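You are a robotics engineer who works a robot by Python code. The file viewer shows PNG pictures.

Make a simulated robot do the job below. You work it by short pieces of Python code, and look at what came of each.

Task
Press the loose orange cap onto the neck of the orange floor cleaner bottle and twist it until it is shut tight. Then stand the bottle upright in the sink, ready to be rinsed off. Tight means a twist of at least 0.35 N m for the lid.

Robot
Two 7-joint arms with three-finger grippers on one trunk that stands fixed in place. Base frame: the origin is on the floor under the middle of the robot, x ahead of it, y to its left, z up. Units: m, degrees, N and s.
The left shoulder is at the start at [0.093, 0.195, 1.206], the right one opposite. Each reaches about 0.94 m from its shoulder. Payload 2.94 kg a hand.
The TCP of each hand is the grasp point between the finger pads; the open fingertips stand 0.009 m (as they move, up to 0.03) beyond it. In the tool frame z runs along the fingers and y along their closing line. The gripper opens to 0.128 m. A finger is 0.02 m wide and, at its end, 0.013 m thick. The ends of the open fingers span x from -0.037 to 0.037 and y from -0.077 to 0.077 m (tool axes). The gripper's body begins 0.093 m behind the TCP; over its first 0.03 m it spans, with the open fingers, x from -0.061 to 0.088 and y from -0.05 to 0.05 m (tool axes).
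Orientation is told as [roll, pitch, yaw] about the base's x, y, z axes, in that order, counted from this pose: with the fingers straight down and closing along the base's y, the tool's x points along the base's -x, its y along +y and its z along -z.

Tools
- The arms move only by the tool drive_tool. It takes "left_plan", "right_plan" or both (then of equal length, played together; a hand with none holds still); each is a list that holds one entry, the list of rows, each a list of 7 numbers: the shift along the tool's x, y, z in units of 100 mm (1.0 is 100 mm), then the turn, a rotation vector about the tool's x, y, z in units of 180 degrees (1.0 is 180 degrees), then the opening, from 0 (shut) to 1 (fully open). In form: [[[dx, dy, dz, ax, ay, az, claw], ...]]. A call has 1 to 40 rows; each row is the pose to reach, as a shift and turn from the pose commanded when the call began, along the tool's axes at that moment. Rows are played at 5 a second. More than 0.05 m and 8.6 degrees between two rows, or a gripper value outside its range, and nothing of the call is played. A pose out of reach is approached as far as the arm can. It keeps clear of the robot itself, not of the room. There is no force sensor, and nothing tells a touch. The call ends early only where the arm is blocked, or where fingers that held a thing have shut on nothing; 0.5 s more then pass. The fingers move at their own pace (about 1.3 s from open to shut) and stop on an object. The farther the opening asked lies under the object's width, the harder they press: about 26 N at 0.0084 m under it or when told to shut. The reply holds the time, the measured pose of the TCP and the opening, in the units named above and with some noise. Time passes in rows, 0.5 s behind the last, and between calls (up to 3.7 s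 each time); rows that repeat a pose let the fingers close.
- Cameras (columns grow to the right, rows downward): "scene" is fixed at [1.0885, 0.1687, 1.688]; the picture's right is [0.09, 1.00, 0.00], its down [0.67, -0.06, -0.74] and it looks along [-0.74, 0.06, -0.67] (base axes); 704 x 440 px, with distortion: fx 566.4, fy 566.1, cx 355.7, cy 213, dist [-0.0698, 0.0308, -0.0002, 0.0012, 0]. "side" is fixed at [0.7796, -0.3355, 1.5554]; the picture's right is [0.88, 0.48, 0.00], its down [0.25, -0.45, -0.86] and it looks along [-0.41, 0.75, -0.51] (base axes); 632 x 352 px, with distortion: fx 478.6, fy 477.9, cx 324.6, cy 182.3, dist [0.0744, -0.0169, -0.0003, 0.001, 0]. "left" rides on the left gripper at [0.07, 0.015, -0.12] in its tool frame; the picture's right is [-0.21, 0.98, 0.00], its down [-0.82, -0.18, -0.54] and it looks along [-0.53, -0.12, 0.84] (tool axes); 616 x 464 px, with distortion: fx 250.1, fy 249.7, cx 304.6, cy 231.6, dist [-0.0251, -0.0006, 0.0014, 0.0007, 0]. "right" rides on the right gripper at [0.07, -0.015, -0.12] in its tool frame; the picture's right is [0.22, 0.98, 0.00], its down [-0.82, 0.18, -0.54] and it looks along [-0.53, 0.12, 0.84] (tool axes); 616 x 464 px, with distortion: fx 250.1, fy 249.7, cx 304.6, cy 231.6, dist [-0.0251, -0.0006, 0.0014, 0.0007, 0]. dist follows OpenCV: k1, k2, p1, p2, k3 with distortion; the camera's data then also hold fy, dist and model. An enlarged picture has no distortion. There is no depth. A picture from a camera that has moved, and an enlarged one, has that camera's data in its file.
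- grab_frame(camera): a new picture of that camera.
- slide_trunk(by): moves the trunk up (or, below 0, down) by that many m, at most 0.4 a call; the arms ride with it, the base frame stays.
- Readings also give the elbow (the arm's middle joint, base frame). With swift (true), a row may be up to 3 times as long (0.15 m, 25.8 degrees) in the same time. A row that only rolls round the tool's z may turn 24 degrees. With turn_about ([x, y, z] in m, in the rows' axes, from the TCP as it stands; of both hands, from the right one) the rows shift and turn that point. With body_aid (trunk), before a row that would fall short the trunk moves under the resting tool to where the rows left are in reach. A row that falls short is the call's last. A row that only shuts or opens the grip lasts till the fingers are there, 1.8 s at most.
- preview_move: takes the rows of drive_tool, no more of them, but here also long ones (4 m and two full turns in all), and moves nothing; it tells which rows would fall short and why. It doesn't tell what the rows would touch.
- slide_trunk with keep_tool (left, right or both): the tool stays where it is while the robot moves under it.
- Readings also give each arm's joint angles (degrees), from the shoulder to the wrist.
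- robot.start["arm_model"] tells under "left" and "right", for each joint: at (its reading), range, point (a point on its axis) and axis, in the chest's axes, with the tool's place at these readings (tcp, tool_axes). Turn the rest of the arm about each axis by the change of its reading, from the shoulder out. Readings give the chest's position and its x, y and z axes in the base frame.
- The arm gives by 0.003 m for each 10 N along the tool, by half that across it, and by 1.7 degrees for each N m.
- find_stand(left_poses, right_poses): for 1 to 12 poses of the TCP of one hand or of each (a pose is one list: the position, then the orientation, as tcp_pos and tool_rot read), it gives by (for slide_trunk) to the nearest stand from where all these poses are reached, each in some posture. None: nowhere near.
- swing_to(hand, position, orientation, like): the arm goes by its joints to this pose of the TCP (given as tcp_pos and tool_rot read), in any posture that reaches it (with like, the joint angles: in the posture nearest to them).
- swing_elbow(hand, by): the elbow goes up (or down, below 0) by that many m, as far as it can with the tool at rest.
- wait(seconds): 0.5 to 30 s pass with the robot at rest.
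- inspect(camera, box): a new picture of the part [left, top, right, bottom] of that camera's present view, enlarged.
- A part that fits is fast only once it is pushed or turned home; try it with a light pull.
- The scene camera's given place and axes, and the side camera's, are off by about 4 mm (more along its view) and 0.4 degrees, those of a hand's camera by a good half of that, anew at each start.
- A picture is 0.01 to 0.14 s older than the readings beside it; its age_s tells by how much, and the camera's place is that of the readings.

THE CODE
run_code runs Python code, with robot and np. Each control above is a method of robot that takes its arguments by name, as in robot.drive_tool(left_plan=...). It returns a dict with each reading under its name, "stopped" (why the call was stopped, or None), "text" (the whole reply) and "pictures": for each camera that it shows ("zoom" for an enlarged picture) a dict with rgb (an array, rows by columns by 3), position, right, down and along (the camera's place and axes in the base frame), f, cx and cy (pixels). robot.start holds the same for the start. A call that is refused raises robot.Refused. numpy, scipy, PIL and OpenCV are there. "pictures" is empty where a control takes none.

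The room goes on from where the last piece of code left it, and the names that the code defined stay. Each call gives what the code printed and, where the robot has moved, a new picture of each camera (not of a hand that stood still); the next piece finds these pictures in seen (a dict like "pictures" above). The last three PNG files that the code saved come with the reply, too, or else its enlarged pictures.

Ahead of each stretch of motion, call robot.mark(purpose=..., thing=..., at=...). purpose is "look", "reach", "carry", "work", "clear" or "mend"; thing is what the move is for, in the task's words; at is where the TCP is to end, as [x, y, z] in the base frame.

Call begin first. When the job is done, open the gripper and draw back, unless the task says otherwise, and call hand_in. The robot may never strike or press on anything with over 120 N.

Request:
begin()

```text
The code runs in /workdir/runs/start0.
clock: 0.0
left_tcp_pos: [0.3749, 0.3774, 1.2691]
left_tool_rot: [0.0, 0.0, 0.0]
left_opening: 0.1279
left_joint angles: [66.6, 130.7, -15.5, 110.3, 132.0, -101.9, 24.8]
left_elbow: [0.0732, 0.4907, 1.4166]
right_tcp_pos: [0.4134, -0.0141, 1.2908]
right_tool_rot: [0.0, 0.0, -0.1]
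right_opening: 0.1279
right_joint angles: [132.0, 53.8, -49.7, 107.0, -57.4, 115.2, -84.9]
right_elbow: [0.4096, -0.3143, 1.3694]
trunk travel left (down, up): [-0.422, 0.125]
chest position: [0.0521, 0.0006, 1.214]
chest axes: [[0.8901, 0.0, -0.4557], [0.0, 1.0, 0.0], [0.4557, 0.0, 0.8901]]
at 0 s; pictures: scene, right, left, side
```

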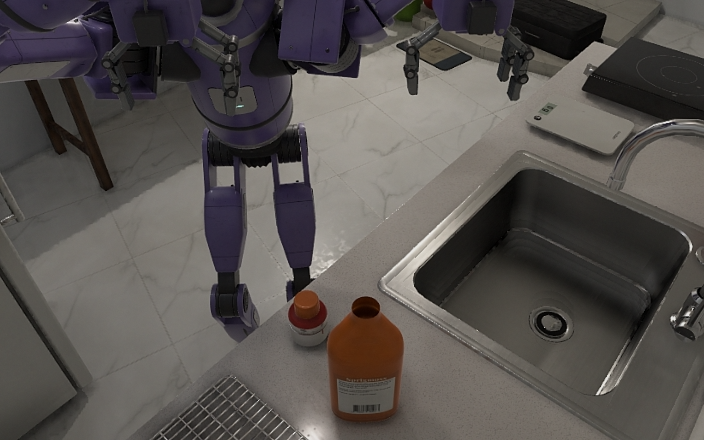

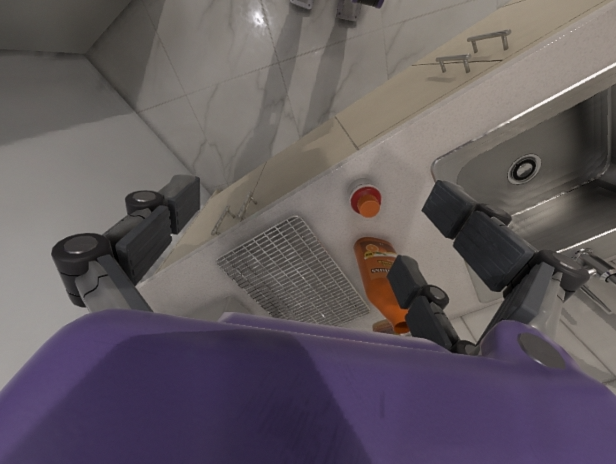

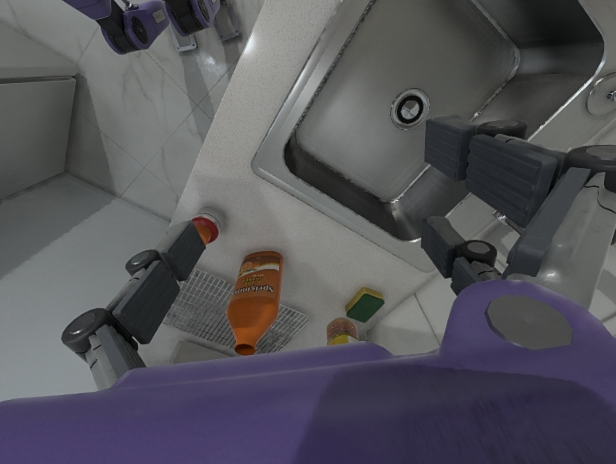

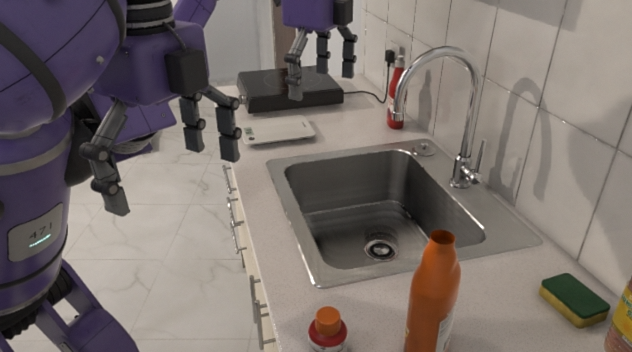

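```python
import json
print(robot.start.keys())
for k,v in robot.start.items():
    if k not in('pictures',): print(k, v)
for c,p in robot.start['pictures'].items():
    print(c,{k:v for k,v in p.items() if k!='rgb'})
a=robot.inspect(camera='scene',box=[270,270,430,430])
b=robot.inspect(camera='side',box=[290,215,490,352])
print({k:v for k,v in a['pictures']['zoom'].items() if k!='rgb'}, a['pictures']['zoom']['rgb'].shape)
print({k:v for k,v in b['pictures']['zoom'].items() if k!='rgb'}, b['pictures']['zoom']['rgb'].shape)
```

```text
dict_keys(['stopped', 'text', 'clock', 'left_tcp_pos', 'left_tool_rot', 'left_opening', 'left_joint angles', 'left_elbow', 'right_tcp_pos', 'right_tool_rot', 'right_opening', 'right_joint angles', 'right_elbow', 'trunk travel left (down, up)', 'chest position', 'chest axes', 'pictures', 'arm_model'])
stopped None
text clock: 0.0
left_tcp_pos: [0.3749, 0.3774, 1.2691]
left_tool_rot: [0.0, 0.0, 0.0]
left_opening: 0.1279
left_joint angles: [66.6, 130.7, -15.5, 110.3, 132.0, -101.9, 24.8]
left_elbow: [0.0732, 0.4907, 1.4166]
right_tcp_pos: [0.4134, -0.0141, 1.2908]
right_tool_rot: [0.0, 0.0, -0.1]
right_opening: 0.1279
right_joint angles: [132.0, 53.8, -49.7, 107.0, -57.4, 115.2, -84.9]
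right_elbow: [0.4096, -0.3143, 1.3694]
trunk travel left (down, up): [-0.422, 0.125]
chest position: [0.0521, 0.0006, 1.214]
chest axes: [[0.8901, 0.0, -0.4557], [0.0, 1.0, 0.0], [0.4557, 0.0, 0.8901]]
clock 0.0
left_tcp_pos [0.3749, 0.3774, 1.2691]
left_tool_rot [0.0, 0.0, 0.0]
left_opening 0.1279
left_joint angles [66.6, 130.7, -15.5, 110.3, 132.0, -101.9, 24.8]
left_elbow [0.0732, 0.4907, 1.4166]
right_tcp_pos [0.4134, -0.0141, 1.2908]
right_tool_rot [0.0, 0.0, -0.1]
right_opening 0.1279
right_joint angles [132.0, 53.8, -49.7, 107.0, -57.4, 115.2, -84.9]
right_elbow [0.4096, -0.3143, 1.3694]
trunk travel left (down, up) [-0.422, 0.125]
chest position [0.0521, 0.0006, 1.214]
chest axes [[0.8901, 0.0, -0.4557], [0.0, 1.0, 0.0], [0.4557, 0.0, 0.8901]]
arm_model {'left': {'at': [66.6, 130.74, -15.49, 110.31, 132.03, -101.88, 24.78], 'range': [[-66.0, 170.0], [-23.0, 147.0], [-147.0, 147.0], [2.0, 144.0], [-164.0, 164.0], [-115.0, 115.0], [-172.0, 172.0]], 'point': [[0.02, 0.1256, 0.0], [0.0398, 0.1947, 0.0124], [-0.0002, 0.2852, 0.0586], [-0.0747, 0.4924, 0.1907], [-0.0039, 0.4711, 0.2748], [0.1553, 0.3774, 0.4092], [0.1804, 0.3774, 0.3603]], 'axis': [[0.0, -0.9553, -0.2955], [0.3971, -0.2712, 0.8768], [0.3667, -0.8289, -0.4225], [0.7047, 0.5439, -0.4555], [-0.6969, 0.4103, -0.5882], [-0.373, -0.9079, -0.1914], [-0.4559, -0.0003, 0.89]], 'slides': [False, False, False, False, False, False, False], 'tcp': [0.2638, 0.3775, 0.1974], 'tool_axes': [[-0.89, 0.0001, -0.4559], [-0.0001, 1.0, 0.0004], [0.4559, 0.0003, -0.89]]}, 'right': {'at': [132.0, 53.84, -49.68, 106.98, -57.43, 115.16, -84.94], 'range': [[-66.0, 170.0], [-23.0, 147.0], [-147.0, 147.0], [2.0, 144.0], [-164.0, 164.0], [-115.0, 115.0], [-172.0, 172.0]], 'point': [[0.02, -0.1256, 0.0], [0.036, -0.188, 0.0344], [0.1011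, -0.2329, 0.1096], [0.2501, -0.3123, 0.3031], [0.2386, -0.2203, 0.3658], [0.1781, -0.0144, 0.4443], [0.2032, -0.0143, 0.3954]], 'axis': [[0.0, -0.9553, 0.2955], [0.6691, -0.2196, -0.71], [0.5962, -0.4117, 0.6892], [-0.7972, -0.4049, 0.4477], [-0.2647, 0.9011, 0.3436], [-0.8864, -0.0871, -0.4546], [0.4562, 0.0015, -0.8899]], 'slides': [False, False, False, False, False, False, False], 'tcp': [0.2867, -0.014, 0.2325], 'tool_axes': [[-0.8899, 0.0012, -0.4562], [0.0004, 1.0, 0.0018], [0.4562, 0.0015, -0.8899]]}}
scene {'position': array([1.0885, 0.1687, 1.688 ]), 'right': array([0.0853, 0.9964, 0.    ]), 'down': array([ 0.6709, -0.0575, -0.7393]), 'along': array([-0.7366,  0.0631, -0.6733]), 'f': 566.4, 'cx': 355.7, 'cy': 213.0, 'fy': 566.1, 'dist': array([-0.0698,  0.0308, -0.0002,  0.0012,  0.    ]), 'model': 'radial', 'age_s': 0.039}
right {'position': array([ 0.3426, -0.0291,  1.408 ]), 'right': array([-0.2143,  0.9768,  0.0013]), 'down': array([0.8229, 0.1798, 0.539 ]), 'along': array([ 0.5262,  0.1166, -0.8423]), 'f': 250.1, 'cx': 304.6, 'cy': 231.6, 'fy': 249.7, 'dist': array([-0.0251, -0.0006,  0.0014,  0.0007,  0.    ]), 'model': 'radial', 'age_s': 0.033}
left {'position': array([0.3061, 0.3925, 1.3894]), 'right': array([2.147e-01, 9.767e-01, 2.000e-04]), 'down': array([ 0.8217, -0.1807,  0.5404]), 'along': array([ 0.5279, -0.1159, -0.8414]), 'f': 250.1, 'cx': 304.6, 'cy': 231.6, 'fy': 249.7, 'dist': array([-0.0251, -0.0006,  0.0014,  0.0007,  0.    ]), 'model': 'radial', 'age_s': 0.023}
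side {'position': array([ 0.7796, -0.3355,  1.5554]), 'right': array([0.8769, 0.4806, 0.    ]), 'down': array([ 0.2459, -0.4487, -0.8592]), 'along': array([-0.4129,  0.7534, -0.5117]), 'f': 478.6, 'cx': 324.6, 'cy': 182.3, 'fy': 477.9, 'dist': array([ 0.0744, -0.0169, -0.0003,  0.001 ,  0.    ]), 'model': 'radial', 'age_s': 0.037}
{'position': array([1.0885, 0.1687, 1.688 ]), 'right': array([0.0853, 0.9964, 0.    ]), 'down': array([ 0.6709, -0.0575, -0.7393]), 'along': array([-0.7366,  0.0631, -0.6733]), 'f': 1537.4, 'cx': 368.0, 'cy': -154.9, 'age_s': 0.039} (442, 704, 3)
{'position': array([ 0.7796, -0.3355,  1.5554]), 'right': array([0.8769, 0.4806, 0.    ]), 'down': array([ 0.2459, -0.4487, -0.8592]), 'along': array([-0.4129,  0.7534, -0.5117]), 'f': 1235.3, 'cx': 149.2, 'cy': -83.8, 'age_s': 0.037} (351, 632, 3)
at 0 s; pictures: 002_zoom.png, 003_zoom.png
```

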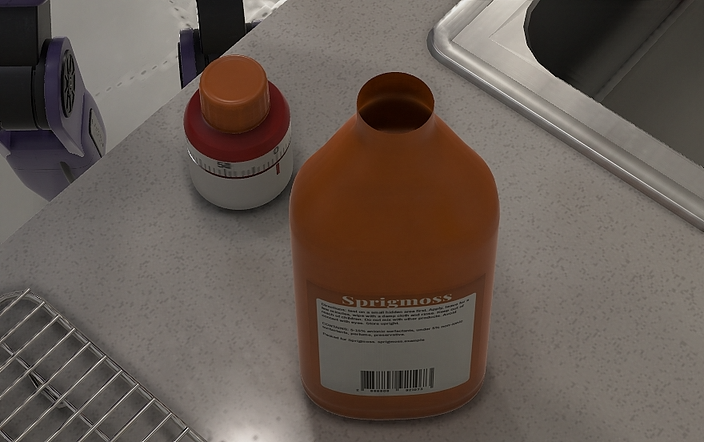

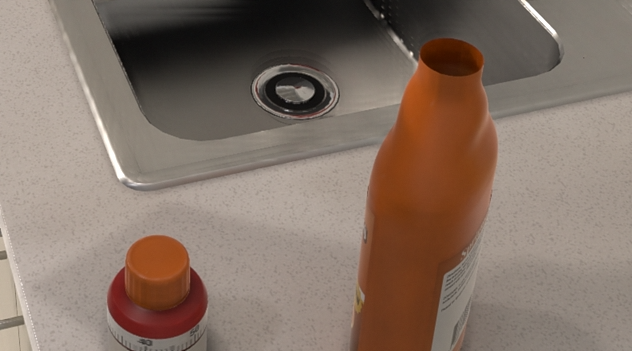

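```python
from PIL import Image
import cv2
Z={}
def zoom(name,cam,box,save=True):
    r=robot.inspect(camera=cam,box=box); p=r['pictures']['zoom']; Z[name]=p
    print(name,{k:v for k,v in p.items() if k in('f','cx','cy')},p['rgb'].shape)
    if save: Image.fromarray(p['rgb']).save(name+'.png')
    return p
zoom('sc_cap','scene',[268,285,348,350])
zoom('sd_cap','side',[288,300,368,352])
zoom('r_cap','right',[330,172,402,226])
```

```text
sc_cap {'f': 3801.4, 'cx': 674.1, 'cy': -484.3} (442, 704, 3)
sd_cap {'f': 3280.8, 'cx': 293.1, 'cy': -803.9} (351, 632, 3)
r_cap {'f': 2120.9, 'cx': -214.7, 'cy': 509.3} (462, 616, 3)
at 0 s; pictures: sc_cap.png, sd_cap.png, r_cap.png
```

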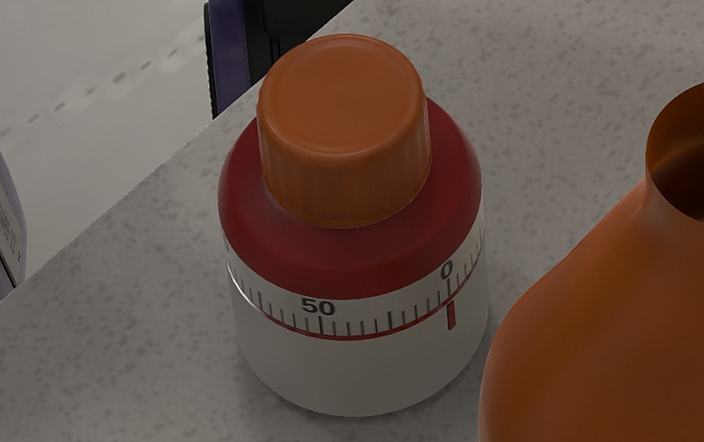

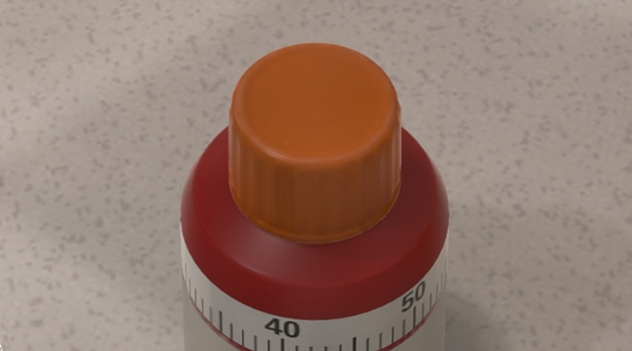

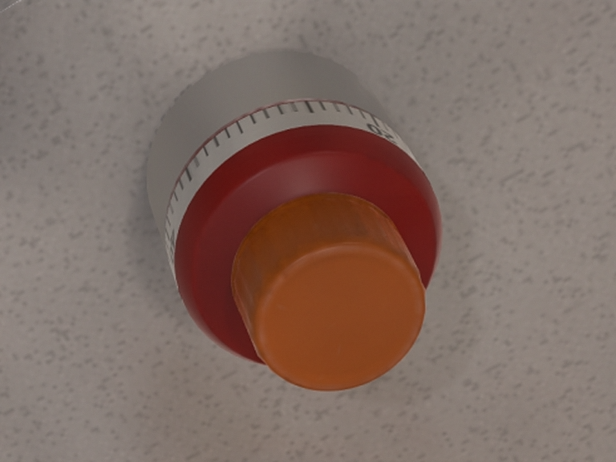

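```python
zoom('sc_neck','scene',[326,280,406,340])
zoom('sd_neck','side',[400,218,484,268])
zoom('l_bot','left',[190,240,330,365])
```

```text
sc_neck {'f': 4136.2, 'cx': 276.9, 'cy': -490.0} (442, 704, 3)
sd_neck {'f': 3361.9, 'cx': -502.3, 'cy': -249.4} (351, 632, 3)
l_bot {'f': 912.6, 'cx': 473.2, 'cy': -30.8} (462, 616, 3)
at 0 s; pictures: sc_neck.png, sd_neck.png, l_bot.png
```

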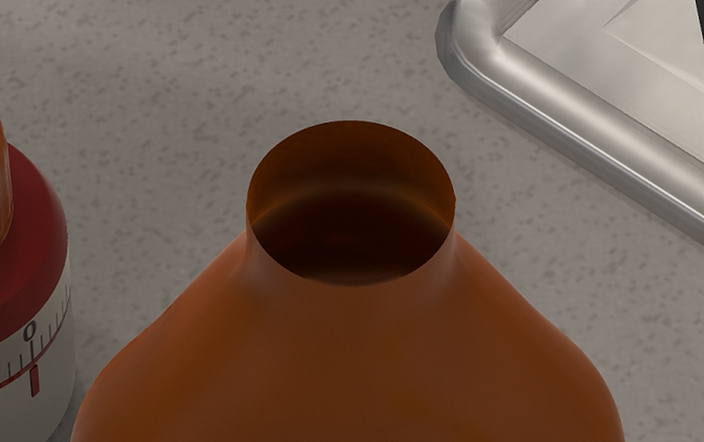

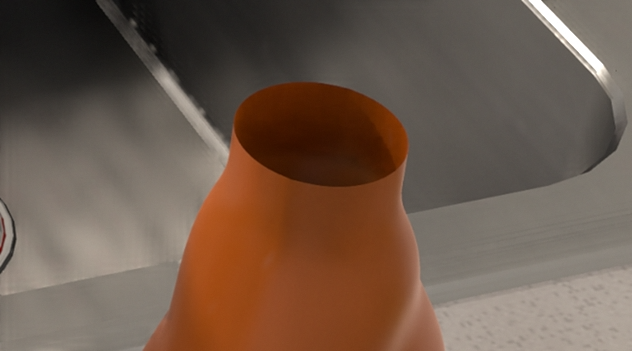

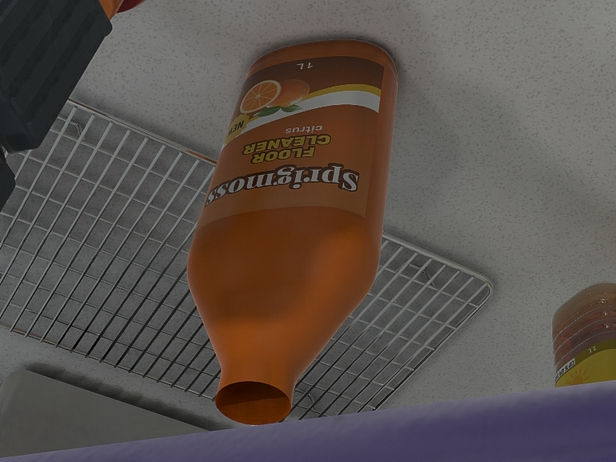

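```python
def ray(p,u,v):
    fy=p.get('fy',p['f'])
    if 'dist' in p and p['dist'] is not None:
        K=np.array([[p['f'],0,p['cx']],[0,fy,p['cy']],[0,0,1]])
        x,y=cv2.undistortPoints(np.array([[[u,v]]],float),K,np.array(p['dist']))[0,0]
    else:
        x=(u-p['cx'])/p['f']; y=(v-p['cy'])/fy
    d=x*np.array(p['right'])+y*np.array(p['down'])+np.array(p['along'])
    return np.array(p['position']),d/np.linalg.norm(d)
def proj(p,P):
    P=np.atleast_2d(P)-np.array(p['position'])
    c=np.stack([P@p['right'],P@p['down'],P@p['along']],1)
    fy=p.get('fy',p['f'])
    K=np.array([[p['f'],0,p['cx']],[0,fy,p['cy']],[0,0,1]])
    d=np.array(p['dist']) if 'dist' in p else np.zeros(5)
    return cv2.projectPoints(c,np.zeros(3),np.zeros(3),K,d)[0][:,0]
def tri(obs):
    A=np.zeros((3,3));b=np.zeros(3);R=[ray(*o) for o in obs]
    for o,d in R:
        M=np.eye(3)-np.outer(d,d);A+=M;b+=M@o
    P=np.linalg.solve(A,b)
    return P,[np.round(np.linalg.norm((np.eye(3)-np.outer(d,d))@(P-o)),4) for o,d in R]
def onz(p,u,v,z):
    o,d=ray(p,u,v);return o+d*(z-o[2])/d[2]
np.set_printoptions(precision=4,suppress=True)
print('cap top',tri([(Z['sc_cap'],342,95),(Z['sd_cap'],314,104),(Z['r_cap'],339,317)]))
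print('neck',tri([(Z['sc_neck'],351,203),(Z['sd_neck'],321,134),(Z['l_bot'],253,403)]))
print('neck',tri([(Z['sc_neck'],351,203),(Z['sd_neck'],321,134)]))
zoom('sc_sink','scene',[370,130,704,440])
zoom('sd_sink','side',[255,130,555,300])
zoom('l_sink','left',[240,0,616,290])
```

```text
cap top (array([0.5253, 0.1376, 0.9955]), [np.float64(0.0029), np.float64(0.0009), np.float64(0.0022)])
neck (array([0.6653, 0.2143, 1.1472]), [np.float64(0.0029), np.float64(0.0005), np.float64(0.0028)])
neck (array([0.6647, 0.2172, 1.1448]), [np.float64(0.0004), np.float64(0.0004)])
sc_sink {'f': 784.9, 'cx': 180.1, 'cy': 117.5} (442, 704, 3)
sd_sink {'f': 991.1, 'cx': 153.4, 'cy': 108.2} (351, 632, 3)
l_sink {'f': 369.4, 'cx': 112.8, 'cy': 372.5} (462, 616, 3)
at 0 s; pictures: sc_sink.png, sd_sink.png, l_sink.png
```

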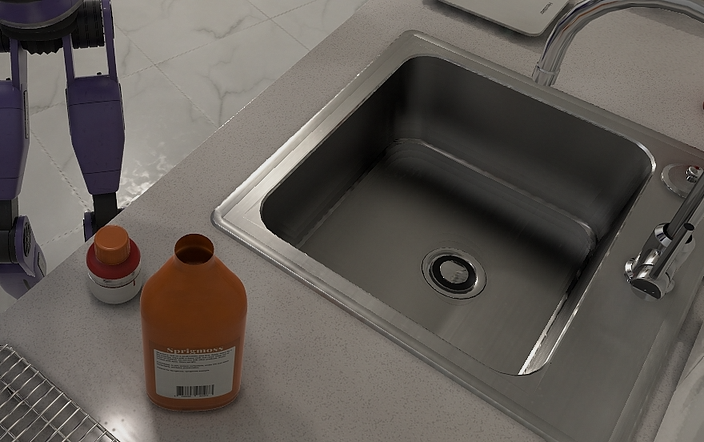

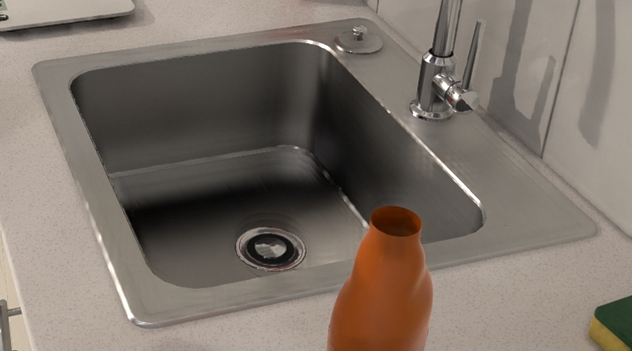

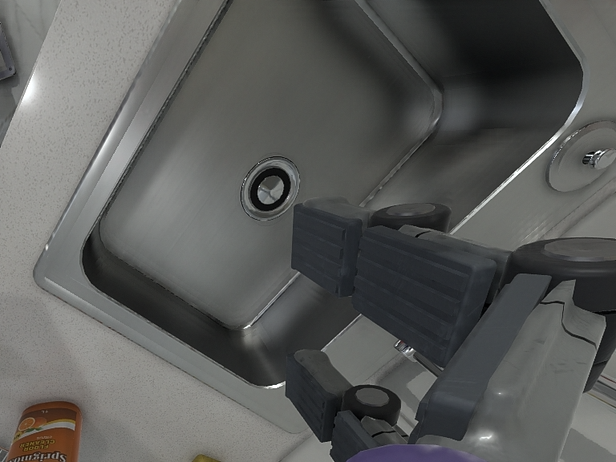

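```python
S=robot.start['pictures']
print('drain',tri([(Z['sc_sink'],454,273),(Z['sd_sink'],270,247),(Z['l_sink'],270,188),(S['right'],524,169)]))
print('near corner',tri([(Z['sc_sink'],213,219),(Z['sd_sink'],137,326),(Z['l_sink'],35,281)]))
print('far left corner',tri([(Z['sc_sink'],410,31),(Z['sd_sink'],34,65)]))
print('faucet base',tri([(Z['sc_sink'],647,276),(Z['sd_sink'],431,109)]))
print('faucet tip',tri([(S['scene'],615,186),(S['side'],396,116)]))
print('faucet top',tri([(S['scene'],685,126),(S['side'],443,50)]))
print('knob',tri([(Z['sc_sink'],683,181),(Z['sd_sink'],359,43),(Z['l_sink'],585,157)]))
zoom('sc_base','scene',[315,365,415,428])
zoom('l_base','left',[220,240,300,300])
zoom('r_bot','right',[320,225,460,340])
```

```text
drain (array([0.4268, 0.6234, 0.7405]), [np.float64(0.0062), np.float64(0.003), np.float64(0.0033), np.float64(0.0061)])
near corner (array([0.4394, 0.2607, 0.9152]), [np.float64(0.0058), np.float64(0.0044), np.float64(0.0034)])
far left corner (array([0.0532, 0.645 , 0.9063]), [np.float64(0.0014), np.float64(0.0014)])
faucet base (array([0.5707, 0.7746, 0.9145]), [np.float64(0.0002), np.float64(0.0002)])
faucet tip (array([0.4326, 0.6421, 1.1193]), [np.float64(0.0035), np.float64(0.0035)])
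faucet top (array([0.5157, 0.6491, 1.2829]), [np.float64(0.0014), np.float64(0.0014)])
knob (array([0.4358, 0.8927, 0.9234]), [np.float64(0.0021), np.float64(0.0012), np.float64(0.0011)])
sc_base {'f': 3877.4, 'cx': 288.4, 'cy': -1046.7} (442, 704, 3)
l_base {'f': 1915.1, 'cx': 651.0, 'cy': -64.7} (462, 616, 3)
r_bot {'f': 991.1, 'cx': -34.3, 'cy': 27.0} (462, 616, 3)
at 0 s; pictures: sc_base.png, l_base.png, r_bot.png
```

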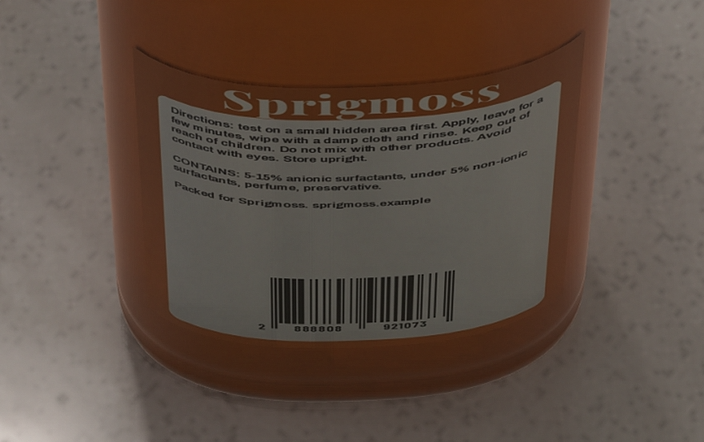

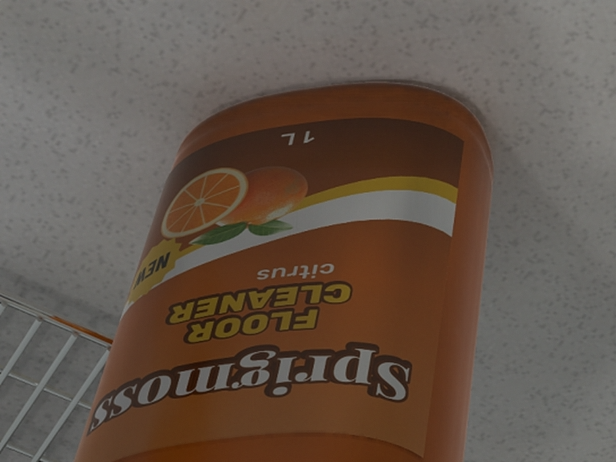

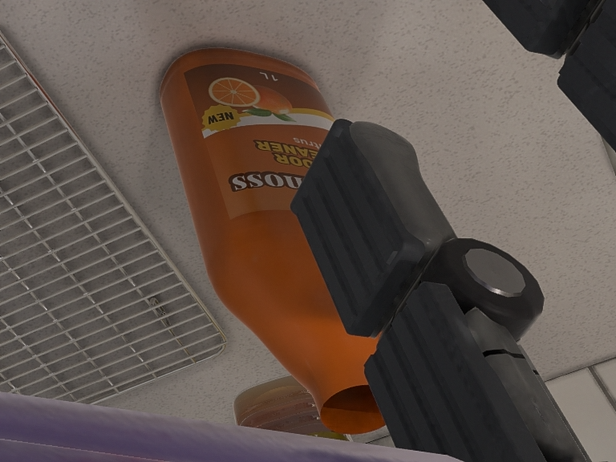

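```python
zoom('sd_rh','side',[50,20,290,225])
zoom('sc_lh','scene',[380,0,560,110])
zoom('sd_lh','side',[250,0,390,105])
```

```text
sd_rh {'f': 824.2, 'cx': 561.4, 'cy': 277.4} (351, 632, 3)
sc_lh {'f': 2177.4, 'cx': -93.5, 'cy': 835.3} (442, 704, 3)
sd_lh {'f': 1623.4, 'cx': 331.5, 'cy': 612.7} (351, 632, 3)
at 0 s; pictures: sd_rh.png, sc_lh.png, sd_lh.png
```

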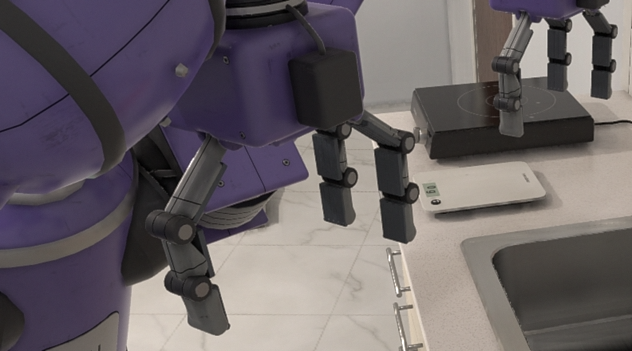

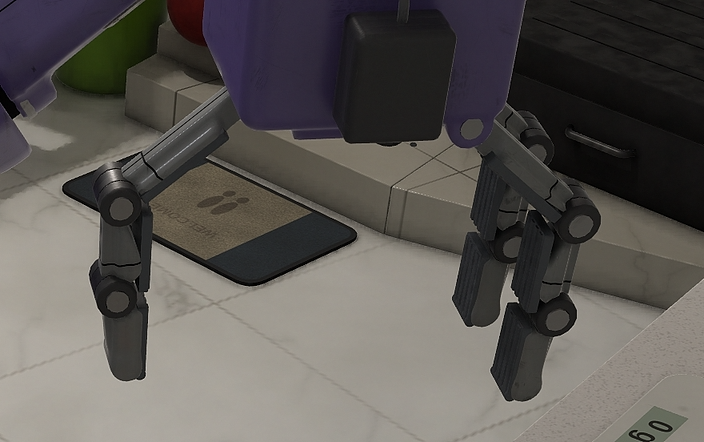

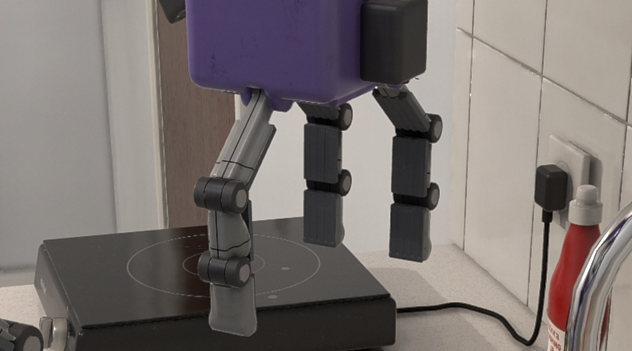

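```python
from scipy.optimize import least_squares
from scipy.spatial.transform import Rotation as Rot
# top-down orthophotos of counter plane
def ortho(p,z,x0,x1,y0,y1,res=0.0005):
    xs=np.arange(x0,x1,res); ys=np.arange(y0,y1,res)
    X,Y=np.meshgrid(xs,ys,indexing='ij')
    uv=proj(p,np.stack([X.ravel(),Y.ravel(),np.full(X.size,z)],1)).reshape(len(xs),len(ys),2).astype(np.float32)
    return cv2.remap(p['rgb'],uv[...,0],uv[...,1],cv2.INTER_LINEAR)
for z in (0.905,0.91):
  print('z',z)
  for n,pts in (('sc_base',[(125,320),(150,358),(200,385),(270,398),(350,400),(430,393),(500,375),(560,335),(580,295)]),('l_base',[(178,152),(205,120),(260,97),(320,86),(380,82),(440,90),(480,122),(492,160)]),('r_bot',[(161,95),(170,65),(190,50),(220,47),(260,54),(300,70),(322,92)])):
    print(n,[tuple(np.round(onz(Z[n],u,v,z)[:2],3).tolist()) for u,v in pts])
zoom('r_left','right',[130,200,400,350])
zoom('l_low','left',[130,260,420,380])
zoom('sd_bot','side',[340,225,530,352])
```

```text
z 0.905
sc_base [(0.666, 0.169), (0.675, 0.174), (0.682, 0.185), (0.687, 0.199), (0.688, 0.216), (0.688, 0.233), (0.686, 0.249), (0.678, 0.263), (0.669, 0.268)]
l_base [(0.659, 0.158), (0.648, 0.171), (0.643, 0.191), (0.643, 0.211), (0.645, 0.23), (0.653, 0.248), (0.668, 0.257), (0.684, 0.257)]
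r_bot [(0.68, 0.172), (0.657, 0.17), (0.644, 0.178), (0.638, 0.195), (0.637, 0.221), (0.643, 0.25), (0.656, 0.27)]
z 0.91
sc_base [(0.669, 0.169), (0.678, 0.174), (0.685, 0.184), (0.689, 0.199), (0.691, 0.216), (0.691, 0.233), (0.688, 0.248), (0.68, 0.262), (0.671, 0.268)]
l_base [(0.655, 0.161), (0.644, 0.173), (0.639, 0.193), (0.639, 0.213), (0.642, 0.232), (0.649, 0.249), (0.664, 0.258), (0.68, 0.258)]
r_bot [(0.677, 0.17), (0.654, 0.168), (0.641, 0.176), (0.635, 0.193), (0.635, 0.219), (0.641, 0.247), (0.653, 0.267)]
r_left {'f': 561.9, 'cx': 400.0, 'cy': 131.7} (462, 616, 3)
l_low {'f': 521.4, 'cx': 372.5, 'cy': 43.1} (462, 616, 3)
sd_bot {'f': 1330.3, 'cx': 13.3, 'cy': -117.3} (351, 632, 3)
at 0 s; pictures: r_left.png, l_low.png, sd_bot.png
```

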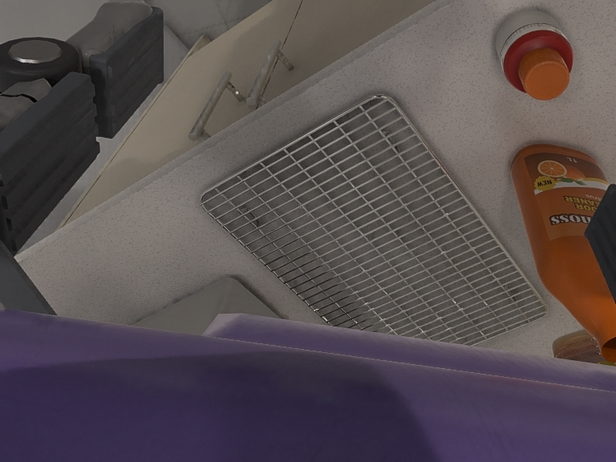

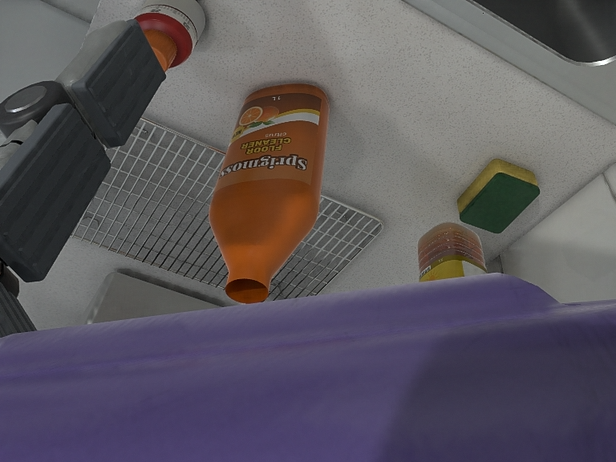

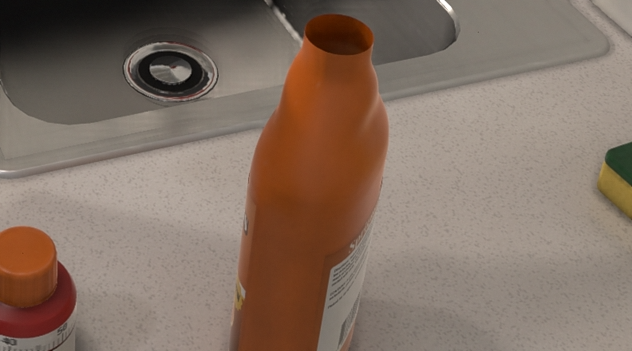

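```python
def zoom_at(cam,P,half,view=None):
    view=view or robot.grab_frame(camera=cam)['pictures'][cam]
    H,W=view['rgb'].shape[:2]
    u,v=proj(view,P)[0]
    if not(0<u<W and 0<v<H): return None
    d=(np.array(P)-view['position'])@view['along']
    h=half*view['f']/d
    box=[max(0,u-h),max(0,v-h),min(W,u+h),min(H,v+h)]
    return robot.inspect(camera=cam,box=[int(round(b)) for b in box])['pictures']['zoom']
def hp(im):
    g=cv2.cvtColor(im,cv2.COLOR_RGB2GRAY).astype(np.float32)
    g=cv2.GaussianBlur(g,(0,0),1.5)/(cv2.GaussianBlur(g,(0,0),6)+1)
    return np.clip(g-np.median(g),-0.1,0.1)
zc=0.908
pts=[(0.47,0.20),(0.55,0.26),(0.58,0.33),(0.66,0.40),(0.74,0.36),(0.72,0.46),(0.36,0.29),(0.28,0.37),(0.2,0.45),(0.58,0.21),(0.78,0.28),(0.1,0.55),(0.56,0.08),(0.62,0.11)]
obsP=[]
for (x,y) in pts:
    O={}
    for cam in('scene','side','left','right'):
        try: p=zoom_at(cam,[x,y,zc],0.045,S[cam])
        except robot.Refused as e: p=None
        if p is None: continue
        O[cam]=(p,hp(ortho(p,zc,x-0.04,x+0.04,y-0.04,y+0.04,0.0004)))
    ref='scene' if 'scene' in O else list(O)[0]
    T=O[ref][1][55:145,55:145]
    row={ref:np.array([x,y,zc])}; s=''
    for cam in O:
        if cam==ref: continue
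        r=cv2.matchTemplate(O[cam][1],T,cv2.TM_CCOEFF_NORMED)
        _,mx,_,loc=cv2.minMaxLoc(r)
        dx=(loc[1]-55)*0.0004; dy=(loc[0]-55)*0.0004
        s+=f' {cam}:{mx:.2f} ({dx*1000:.1f},{dy*1000:.1f})'
        if mx>0.45: row[cam]=np.array([x+dx,y+dy,zc])
    print((x,y),ref,s); obsP.append(row)
Image.fromarray(S['scene']['rgb'][:8,:8]).save('none.png')
```

```text
(0.47, 0.2) scene  side:0.21 (17.2,21.2) left:0.40 (7.2,-9.2) right:0.40 (6.4,-4.4)
(0.55, 0.26) scene  side:0.16 (-13.6,17.2) left:0.16 (-9.2,8.8) right:0.15 (-7.2,-15.2)
(0.58, 0.33) scene  side:0.35 (2.8,0.0) left:0.99 (7.6,-8.8) right:0.26 (3.2,-6.4)
(0.66, 0.4) scene  side:0.13 (-12.8,-19.6) left:0.98 (7.6,-8.4) right:0.91 (1.2,-7.6)
(0.74, 0.36) side  left:0.98 (5.6,-9.6) right:0.11 (12.0,20.8)
(0.72, 0.46) scene  side:0.59 (1.6,1.6) left:0.60 (8.0,-8.4) right:0.59 (-0.4,-8.4)
(0.36, 0.29) scene  side:0.98 (4.0,-2.0) left:0.79 (8.0,-8.8) right:0.66 (9.2,-6.8)
(0.28, 0.37) scene  side:0.91 (4.4,-2.4) left:0.75 (8.8,-8.8) right:0.91 (11.2,-8.8)
(0.2, 0.45) scene  side:0.87 (4.8,-3.2) right:0.88 (13.2,-10.8)
(0.58, 0.21) scene  side:0.22 (-17.6,18.8) left:0.22 (-13.6,10.4) right:0.20 (-16.8,14.8)
(0.78, 0.28) left  right:0.18 (-19.6,22.0)
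(0.1, 0.55) scene  side:0.95 (5.6,-4.4)
(0.56, 0.08) scene  left:0.13 (-4.0,17.6) right:0.93 (4.4,-2.0)
(0.62, 0.11) scene  left:0.88 (6.8,-9.6) right:0.86 (2.8,-2.4)
at 0 s; pictures: none.png
```

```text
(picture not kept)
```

```python
cams=['scene','side','left','right']
def corr(p,c):
    q=dict(p); R=Rot.from_rotvec(c[3:]).as_matrix()
    q['position']=np.array(p['position'])+c[:3]
    for k in('right','down','along'): q[k]=R@np.array(p[k])
    return q
# observations: (cam, pic, u,v)
feat=[]
for row in obsP:
    if len(row)>1: feat.append(('plane',[(c,S[c],*proj(S[c],P)[0]) for c,P in row.items()],0.0004))
feat.append(('free',[('scene',Z['sc_sink'],454,273),('side',Z['sd_sink'],270,247),('left',Z['l_sink'],270,188),('right',S['right'],524,169)],0.002))
rims={'neck':[('scene',Z['sc_neck'],[(246.5,203),(351,120),(456,203),(351,286),(277,144),(425,144),(277,261),(425,262)]),
 ('side',Z['sd_neck'],[(233,124),(305,82),(409,145),(337,186)]),
 ('left',Z['l_bot'],[(215,399),(248,381),(291,406),(258,425)])],
 'captop':[('scene',Z['sc_cap'],[(342,34),(290,52),(395,48)]),('side',Z['sd_cap'],[(314,43),(260,59),(370,59)]),('right',Z['r_cap'],[(335,391),(400,360),(424,310),(280,374)])],
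 'capbot':[('scene',Z['sc_cap'],[(348,229),(290,213),(405,207)]),('side',Z['sd_cap'],[(315,244),(258,227),(375,225)]),('right',Z['r_cap'],[(322,192),(260,218),(232,275),(375,205)])]}
X0=[tri([(o[1],o[2],o[3]) for o in f[1]])[0] for f in feat]
def unpack(x):
    C={c:x[6*i:6*i+6] for i,c in enumerate(cams)}
    return C,x[24],x[25:29],x[29:35],x[35:].reshape(-1,3)
def rimres(p,uv,c,r):
    return [np.linalg.norm(onz(p,u,v,c[2])[:2]-c[:2])-r for u,v in uv]
def res(x):
    C,zc,nk,cp,X=unpack(x); r=[]
    for c in cams:
        s=1 if c in('scene','side') else 0.55
        r+=list(C[c][:3]/(0.003*s))+list(C[c][3:]/np.radians(0.3*s))
    for f,P in zip(feat,X):
        if f[0]=='plane': r.append((P[2]-zc)/0.0001)
        for c,p,u,v in f[1]:
            o,d=ray(corr(p,C[c]),u,v); r+=list(np.cross(d,P-o)/f[2])
    for c,p,uv in rims['neck']: r+=list(np.array(rimres(corr(p,C[c]),uv,nk[:3],nk[3]))/0.0005)
    for c,p,uv in rims['captop']: r+=list(np.array(rimres(corr(p,C[c]),uv,cp[:3],cp[3]))/0.0005)
    for c,p,uv in rims['capbot']: r+=list(np.array(rimres(corr(p,C[c]),uv,np.r_[cp[:2],cp[4]],cp[5]))/0.0005)
    return np.array(r)
x0=np.r_[np.zeros(24),0.908,[0.665,0.215,1.146,0.0175],[0.525,0.138,0.995,0.019,0.97,0.02],np.ravel(X0)]
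sol=least_squares(res,x0,x_scale=0.001)
C,zc,nk,cp,X=unpack(sol.x)
print('cost',sol.cost,len(sol.fun))
for c in cams: print(c,C[c][:3]*1000,np.degrees(C[c][3:]))
cov=np.linalg.inv(sol.jac.T@sol.jac); sd=np.sqrt(np.diag(cov))
print('counter',zc,sd[24],'neck',nk,sd[25:29],'cap',cp,sd[29:35],'drain',X[-1])
def cz(n):
    c={'sc':'scene','sd':'side','l':'left','r':'right'}[n.split('_')[0]]
    return corr(Z[n],C[c])
# left hand fingertips (inner lower corners on the +x side)
print(tri([(cz('sc_lh'),506,401),(cz('sd_lh'),421,262)]))
print(tri([(cz('sc_lh'),491,371),(cz('sd_lh'),388,256)]))
print(tri([(cz('sc_lh'),467,326),(cz('sd_lh'),335,247)]))
print(tri([(cz('sc_lh'),453,298),(cz('sd_lh'),303,241)]))
```

```text
cost 16.87820931501118 169
scene [-1.9402  0.7031 -1.5202] [-0.2127 -0.3776  0.1443]
side [-0.0785  1.6404 -2.4934] [-0.1747  0.0076 -0.2166]
left [ 2.0129  1.7323 -3.5938] [0.1055 0.1054 0.1967]
right [-1.4023 -2.4412  4.8079] [ 0.0909 -0.098  -0.1002]
counter 0.9080394869120353 0.002084594488413825 neck [0.6674 0.2148 1.1429 0.0171] [0.0013 0.0012 0.0015 0.0001] cap [0.5288 0.1365 0.9937 0.0184 0.9697 0.0196] [0.0012 0.0012 0.002  0.0006 0.0021 0.0005] drain [0.4288 0.625  0.7354]
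(array([0.4118, 0.445 , 1.261 ]), [np.float64(0.0002), np.float64(0.0002)])
(array([0.3914, 0.4451, 1.2612]), [np.float64(0.0), np.float64(0.0)])
(array([0.3581, 0.4452, 1.2612]), [np.float64(0.0), np.float64(0.0)])
(array([0.3374, 0.4452, 1.2616]), [np.float64(0.0002), np.float64(0.0002)])
at 0 s; pictures: none, as the robot has not moved
```

```python
for z,(a,b) in ((0.925,((172,318),(543,298))),(0.995,((160,97),(560,83))),(1.005,((134,46),(583,32)))):
    A=onz(cz('sc_base'),*a,z);B=onz(cz('sc_base'),*b,z);print(A,B,np.degrees(np.arctan2(*(B-A)[1::-1])))
# silhouette half widths
Z['sc_all']=a_=robot.inspect(camera='scene',box=[270,270,430,430])['pictures']['zoom']
def axis_dist(p,u,v,c):
    o,d=ray(p,u,v); t=((c[:2]-o[:2])@d[:2])/(d[:2]@d[:2]); P=o+t*d
    return round(float(P[2]),4), round(float(np.cross(np.r_[d[:2]/np.linalg.norm(d[:2]),0],np.r_[P[:2]-c[:2],0])[2]),4), round(float(np.degrees(np.arctan2(d[1],d[0]))),1)
def omask(im):
    h=cv2.cvtColor(im,cv2.COLOR_RGB2HSV); return (h[...,0]>=6)&(h[...,0]<=20)&(h[...,1]>110)
for n,rows,u0 in(('sc_all',range(100,400,15),395),('sd_bot',range(30,350,15),330)):
    m=omask(Z[n]['rgb'])
    for v in rows:
        lo,hi=(285,520) if n=='sc_all' else (200,420)
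        us=np.where(m[v,lo:hi])[0]+lo
        print(n,v,axis_dist(cz(n),us[0],v,nk),axis_dist(cz(n),us[-1],v,nk))
print('sink rim',[onz(cz('sc_sink'),u,v,0.912)[:2] for u,v in[(262,212),(275,235),(330,270),(510,373),(550,360),(655,165),(620,135),(420,55),(385,75),(275,188)]])
print('floor',[onz(cz('l_sink'),u,v,0.745)[:2] for u,v in[(100,232),(120,262),(240,328),(300,270),(440,100),(215,25)]])
print('rack',tri([(cz('r_left'),545,310),(cz('l_low'),383,225)]),tri([(cz('r_left'),382,95),(cz('sc_all'),22,289)]))
```

```text
[0.6827 0.1761 0.925 ] [0.6848 0.2542 0.925 ] 88.45202541137877
[0.6727 0.1759 0.995 ] [0.6763 0.2558 0.995 ] 87.38411733503509
[0.6669 0.1714 1.005 ] [0.6714 0.2606 1.005 ] 87.15863692062786
sc_all 100 (1.1447, 0.017, 176.1) (1.1456, -0.0164, 171.6)
sc_all 115 (1.1341, 0.0185, 176.3) (1.1351, -0.0176, 171.4)
sc_all 130 (1.124, 0.0258, 177.3) (1.1254, -0.025, 170.4)
sc_all 145 (1.1138, 0.0323, 178.2) (1.1158, -0.0321, 169.4)
sc_all 160 (1.1041, 0.0403, 179.3) (1.1066, -0.0403, 168.3)
sc_all 175 (1.0937, 0.0453, 180.0) (1.0965, -0.0449, 167.7)
sc_all 190 (1.0825, 0.0475, -179.7) (1.0855, -0.0474, 167.4)
sc_all 205 (1.0707, 0.0489, -179.5) (1.074, -0.0489, 167.2)
sc_all 220 (1.0585, 0.0494, -179.5) (1.0619, -0.0496, 167.1)
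sc_all 235 (1.0456, 0.0489, -179.5) (1.0488, -0.0484, 167.2)
sc_all 250 (1.0324, 0.0484, -179.6) (1.036, -0.0486, 167.2)
sc_all 265 (1.0191, 0.0484, -179.6) (1.0228, -0.0488, 167.2)
sc_all 280 (1.0055, 0.0483, -179.6) (1.0091, -0.0485, 167.2)
sc_all 295 (0.9915, 0.0483, -179.6) (0.9953, -0.0487, 167.2)
sc_all 310 (0.9771, 0.0483, -179.6) (0.9809, -0.0484, 167.2)
sc_all 325 (0.9622, 0.0477, -179.7) (0.9664, -0.0486, 167.2)
sc_all 340 (0.9471, 0.0477, -179.7) (0.9515, -0.0488, 167.2)
sc_all 355 (0.9316, 0.0477, -179.7) (0.9362, -0.049, 167.1)
sc_all 370 (0.9155, 0.0471, -179.8) (0.9201, -0.0482, 167.3)
sc_all 385 (0.899, 0.0465, -179.8) (0.9039, -0.0484, 167.2)
sd_bot 30 (1.142, 0.0172, 103.3) (1.1489, -0.0146, 100.1)
sd_bot 45 (1.1325, 0.0167, 103.3) (1.1399, -0.0163, 99.9)
sd_bot 60 (1.1221, 0.0206, 103.7) (1.1305, -0.0165, 99.9)
sd_bot 75 (1.1119, 0.0226, 103.9) (1.1218, -0.0202, 99.5)
sd_bot 90 (1.1017, 0.0236, 104.0) (1.1126, -0.0219, 99.3)
sd_bot 105 (1.0913, 0.0246, 104.1) (1.104, -0.0261, 98.9)
sd_bot 120 (1.0803, 0.0288, 104.5) (1.0952, -0.0299, 98.5)
sd_bot 135 (1.0693, 0.032, 104.8) (1.0857, -0.0317, 98.3)
sd_bot 150 (1.0583, 0.0336, 105.0) (1.0755, -0.0321, 98.3)
sd_bot 165 (1.0473, 0.0348, 105.1) (1.065, -0.0321, 98.3)
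sd_bot 180 (1.0364, 0.0343, 105.1) (1.0536, -0.03, 98.5)
sd_bot 195 (1.0251, 0.0344, 105.1) (1.0424, -0.0289, 98.6)
sd_bot 210 (1.0139, 0.034, 105.0) (1.0313, -0.0287, 98.6)
sd_bot 225 (1.0025, 0.033, 104.9) (1.0199, -0.0281, 98.7)
sd_bot 240 (0.9904, 0.0347, 105.1) (1.0071, -0.0244, 99.1)
sd_bot 255 (0.9785, 0.0348, 105.1) (0.9948, -0.0226, 99.2)
sd_bot 270 (0.9664, 0.0344, 105.1) (0.9799, -0.0145, 100.1)
sd_bot 285 (0.9545, 0.0322, 104.8) (0.968, -0.0148, 100.0)
sd_bot 300 (0.9417, 0.034, 105.0) (0.9557, -0.0145, 100.1)
sd_bot 315 (0.9291, 0.0329, 104.9) (0.9433, -0.0148, 100.0)
sd_bot 330 (0.9163, 0.0325, 104.9) (0.9306, -0.0146, 100.1)
sd_bot 345 (0.9032, 0.032, 104.8) (0.9176, -0.0143, 100.1)
sink rim [array([0.4381, 0.3266]), array([0.4767, 0.3368]), array([0.535 , 0.3934]), array([0.6841, 0.5559]), array([0.6728, 0.6053]), array([0.4012, 0.8728]), array([0.3406, 0.8543]), array([0.1375, 0.6285]), array([0.1814, 0.5595]), array([0.3986, 0.3503])]
floor [array([0.4343, 0.3463]), array([0.4898, 0.3687]), array([0.6616, 0.5678]), array([0.5702, 0.6738]), array([0.3633, 0.8522]), array([0.2182, 0.5492])]
rack (array([0.8864, 0.2839, 0.9195]), [np.float64(0.0028), np.float64(0.0028)]) (array([0.6097, 0.0113, 0.9226]), [np.float64(0.0015), np.float64(0.0015)])
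at 0 s; pictures: 070_zoom.png
```

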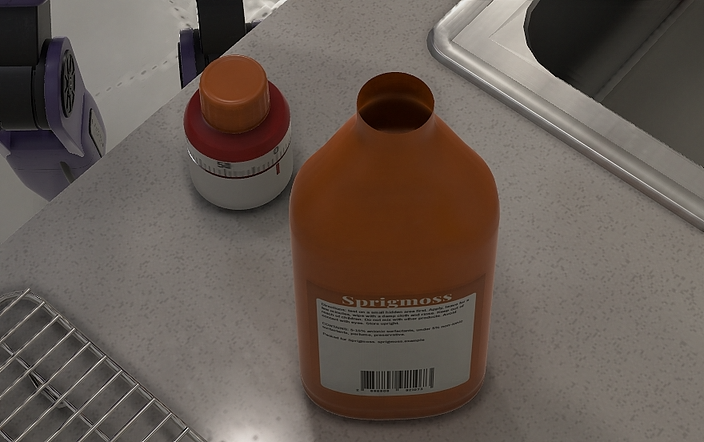

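```python
from scipy.spatial.transform import Slerp
R0=np.diag([-1.,1,-1])
def RR(rpy): return Rot.from_euler('xyz',rpy,degrees=True).as_matrix()@R0
def rpy(R): return Rot.from_matrix(R@R0.T).as_euler('xyz',degrees=True)
AM=robot.start['arm_model']
def fk(h,q,st):
    m=AM[h]; T=np.eye(4); pts=[]
    for a,p,q0,qi in zip(m['axis'],m['point'],m['at'],q):
        a=np.array(a)/np.linalg.norm(a);p=np.array(p)
        pts.append((T@np.r_[p,1])[:3])
        R=Rot.from_rotvec(a*np.radians(qi-q0)).as_matrix(); J=np.eye(4);J[:3,:3]=R;J[:3,3]=p-R@p; T=T@J
    Cc=np.array(st['chest axes']).T; cp_=np.array(st['chest position'])
    P=Cc@(T@np.r_[m['tcp'],1])[:3]+cp_; R=Cc@T[:3,:3]@np.array(m['tool_axes']).T
    return P,R,np.array([Cc@p+cp_ for p in pts])
def ik(h,P,R,q,st):
    q=np.array(q,float)
    for it in range(60):
        p,r,_=fk(h,q,st); e=np.r_[P-p,0.3*Rot.from_matrix(R@r.T).as_rotvec()]
        if np.linalg.norm(e)<2e-4:break
        J=np.zeros((6,7))
        for i in range(7):
            d=q.copy();d[i]+=0.05;p2,r2,_=fk(h,d,st);J[:,i]=np.r_[p2-p,0.3*Rot.from_matrix(r2@r.T).as_rotvec()]/0.05
        dq=J.T@np.linalg.solve(J@J.T+1e-8*np.eye(6),e); q+=dq*min(1,5/np.abs(dq).max())
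        rg=np.array(AM[h]['range']); q=np.clip(q,rg[:,0],rg[:,1])
    return q,np.linalg.norm(e)
st=robot.start
CMD={h:(np.array(st[h+'_tcp_pos']),RR(st[h+'_tool_rot'])) for h in('left','right')}
def rows(h,poses):
    P0,Rc=CMD[h]; out=[]; prev=np.zeros(3)
    for P,R,o in poses:
        rv=Rot.from_matrix(Rc.T@R).as_rotvec(); n=np.linalg.norm(rv)
        if n>1e-6:
            alt=rv*(n-2*np.pi)/n
            if np.linalg.norm(alt-prev)<np.linalg.norm(rv-prev): rv=alt
        prev=rv
        out.append([float(v) for v in np.r_[Rc.T@(np.array(P)-P0)*10,rv/np.pi,np.clip(o/0.128,0,1)]])
    return [out]
def ease(n,a=0.2):
    t=np.linspace(0,1,2001); v=np.minimum(1,np.minimum(t,1-t)/a); s=np.cumsum(v); s=(s-s[0])/(s[-1]-s[0])
    return np.interp(np.arange(1,n+1)/n,t,s)
def bez(ps,s):
    ps=[np.array(p,float) for p in ps]
    while len(ps)>1: ps=[a*(1-s)+b*s for a,b in zip(ps,ps[1:])]
    return ps[0]
def path(ps,Ra,Rb,oa,ob,n,a=0.2):
    sl=Slerp([0,1],Rot.from_matrix([Ra,Rb]))
    return [(bez(ps,s),sl(min(1,s)).as_matrix(),oa+(ob-oa)*s) for s in ease(n,a)]
def sim(h,poses,q,st,every=4):
    for i,(P,R,o) in enumerate(poses):
        q,e=ik(h,P,R,q,st)
        if i%every==every-1 or i==len(poses)-1:
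            pts=fk(h,q,st)[2]; print(i,np.round(q),round(e,4),'elb',pts[3].round(3),'wr',pts[5].round(3))
    return q
print(fk('left',st['left_joint angles'],st)[:2])
yaw0=120
L1=path([CMD['left'][0],[0.50,0.16,1.2],[0.5288,0.1365,1.075]],CMD['left'][1],RR([0,0,yaw0]),0.128,0.06,20)
q=sim('left',L1,st['left_joint angles'],st)
L2=path([[0.5288,0.1365,1.0],[0.53,0.14,1.25],[0.667,0.215,1.25],[0.667,0.215,1.17]],RR([0,0,yaw0]),RR([0,0,yaw0]),0,0,12)
q=sim('left',L2,q,st)
print(robot.preview_move(left_plan=rows('left',L1+L2))['text'])
for Rg in (RR([0,-70,87.5]),RR([0,-70,87.5])@np.diag([-1,-1,1.])):
    Pg=np.array([0.6674,0.2148,1.01])-0.012*Rg[:,2]
    R1=path([CMD['right'][0],[0.6,-0.1,1.2],Pg-0.14*Rg[:,2]],CMD['right'][1],Rg,0.128,0.1,20)+path([Pg-0.14*Rg[:,2],Pg],Rg,Rg,0.1,0.1,4)
    sim('right',R1,st['right_joint angles'],st)
    print(robot.preview_move(right_plan=rows('right',R1))['text'])
```

```text
(array([0.3769, 0.3782, 1.2693]), array([[-0.9999, -0.0002, -0.0001],
       [-0.0002,  1.    ,  0.0003],
       [ 0.0001,  0.0004, -0.9999]]))
3 [ 47. 134.   0. 112. 136. -93.  44.] 0.0 elb [0.102 0.47  1.447] wr [0.405 0.326 1.489]
7 [ 23. 147.  14. 110. 144. -76.  75.] 0.0002 elb [0.158 0.393 1.502] wr [0.455 0.242 1.447]
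11 [  1. 147.  36. 107. 137. -73. 116.] 0.0002 elb [0.233 0.382 1.476] wr [0.494 0.182 1.399]
15 [-21. 147.  55. 104. 125. -73. 156.] 0.0011 elb [0.293 0.382 1.427] wr [0.52  0.147 1.343]
19 [-28. 147.  60. 104. 121. -71. 172.] 0.0074 elb [0.309 0.385 1.405] wr [0.529 0.145 1.315]
3 [-27. 147.  68.  92. 124. -85. 167.] 0.0026 elb [0.307 0.383 1.41 ] wr [0.558 0.157 1.398]
7 [ -41.  147.   88.   65.  113. -102.  154.] 0.0618 elb [0.33  0.389 1.371] wr [0.629 0.261 1.462]
11 [-47. 147.  90.  62. 109. -98. 150.] 0.0792 elb [0.338 0.394 1.349] wr [0.651 0.291 1.421]
left hand would fall short: row 20, 21, 25, 26, 27, 28, 29, 30, 31, 32 (row 20: joint 2, 7 at its end (1 is at the shoulder); short by 0.003 m and 1.0 degrees; the last pose is in reach with the trunk moved by 0.1 m; with body_aid the robot looks for a place from which the rows are in reach)
3 [ 124.   59.  -45.  111.  -67.  110. -102.] 0.0 elb [ 0.408 -0.353  1.334] wr [ 0.432 -0.061  1.502]
7 [ 105.   67.  -37.  114.  -81.   91. -134.] 0.0 elb [ 0.385 -0.416  1.257] wr [ 0.476 -0.138  1.425]
11 [  87.   65.  -31.  110.  -85.   70. -167.] 0.0 elb [ 0.369 -0.434  1.173] wr [ 0.535 -0.181  1.323]
15 [  72.   40.  -15.   96.  -89.   73. -172.] 0.1835 elb [ 0.376 -0.343  1.029] wr [ 0.61  -0.176  1.205]
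19 [  71.   27.   -9.   84.  -90.   78. -172.] 0.3002 elb [ 0.376 -0.272  0.989] wr [ 0.651 -0.151  1.143]
23 [  77.   20.  -24.   74.  -91.   62. -172.] 0.3141 elb [ 0.396 -0.212  1.002] wr [ 0.657 -0.02   1.096]
right hand would fall short: row 13, 14, 15, 16, 17, 18, 19, 20, 21, 22, 23, 24 (row 13: joint 7 at its end (1 is at the shoulder); short by 0.008 m and 3.0 degrees; another posture of the arm reaches the last pose; with body_aid the robot looks for a place from which the rows are in reach)
3 [125.  59. -49. 102. -58. 111. -86.] 0.0 elb [ 0.41  -0.347  1.335] wr [ 0.483 -0.063  1.502]
7 [112.  62. -49.  92. -57.  99. -84.] 0.0 elb [ 0.405 -0.383  1.277] wr [ 0.59  -0.143  1.425]
11 [101.  61. -49.  85. -53.  83. -77.] 0.0 elb [ 0.404 -0.393  1.218] wr [ 0.649 -0.186  1.322]
15 [ 90.  56. -48.  84. -51.  62. -67.] 0.0 elb [ 0.401 -0.387  1.151] wr [ 0.661 -0.178  1.204]
19 [ 85.  52. -49.  85. -51.  48. -61.] 0.0 elb [ 0.399 -0.374  1.114] wr [ 0.651 -0.151  1.143]
23 [ 90.  36. -56.  74. -58.  40. -60.] 0.0 elb [ 0.433 -0.272  1.091] wr [ 0.657 -0.02   1.096]
every row is in reach
at 0 s; pictures: scene, side
```

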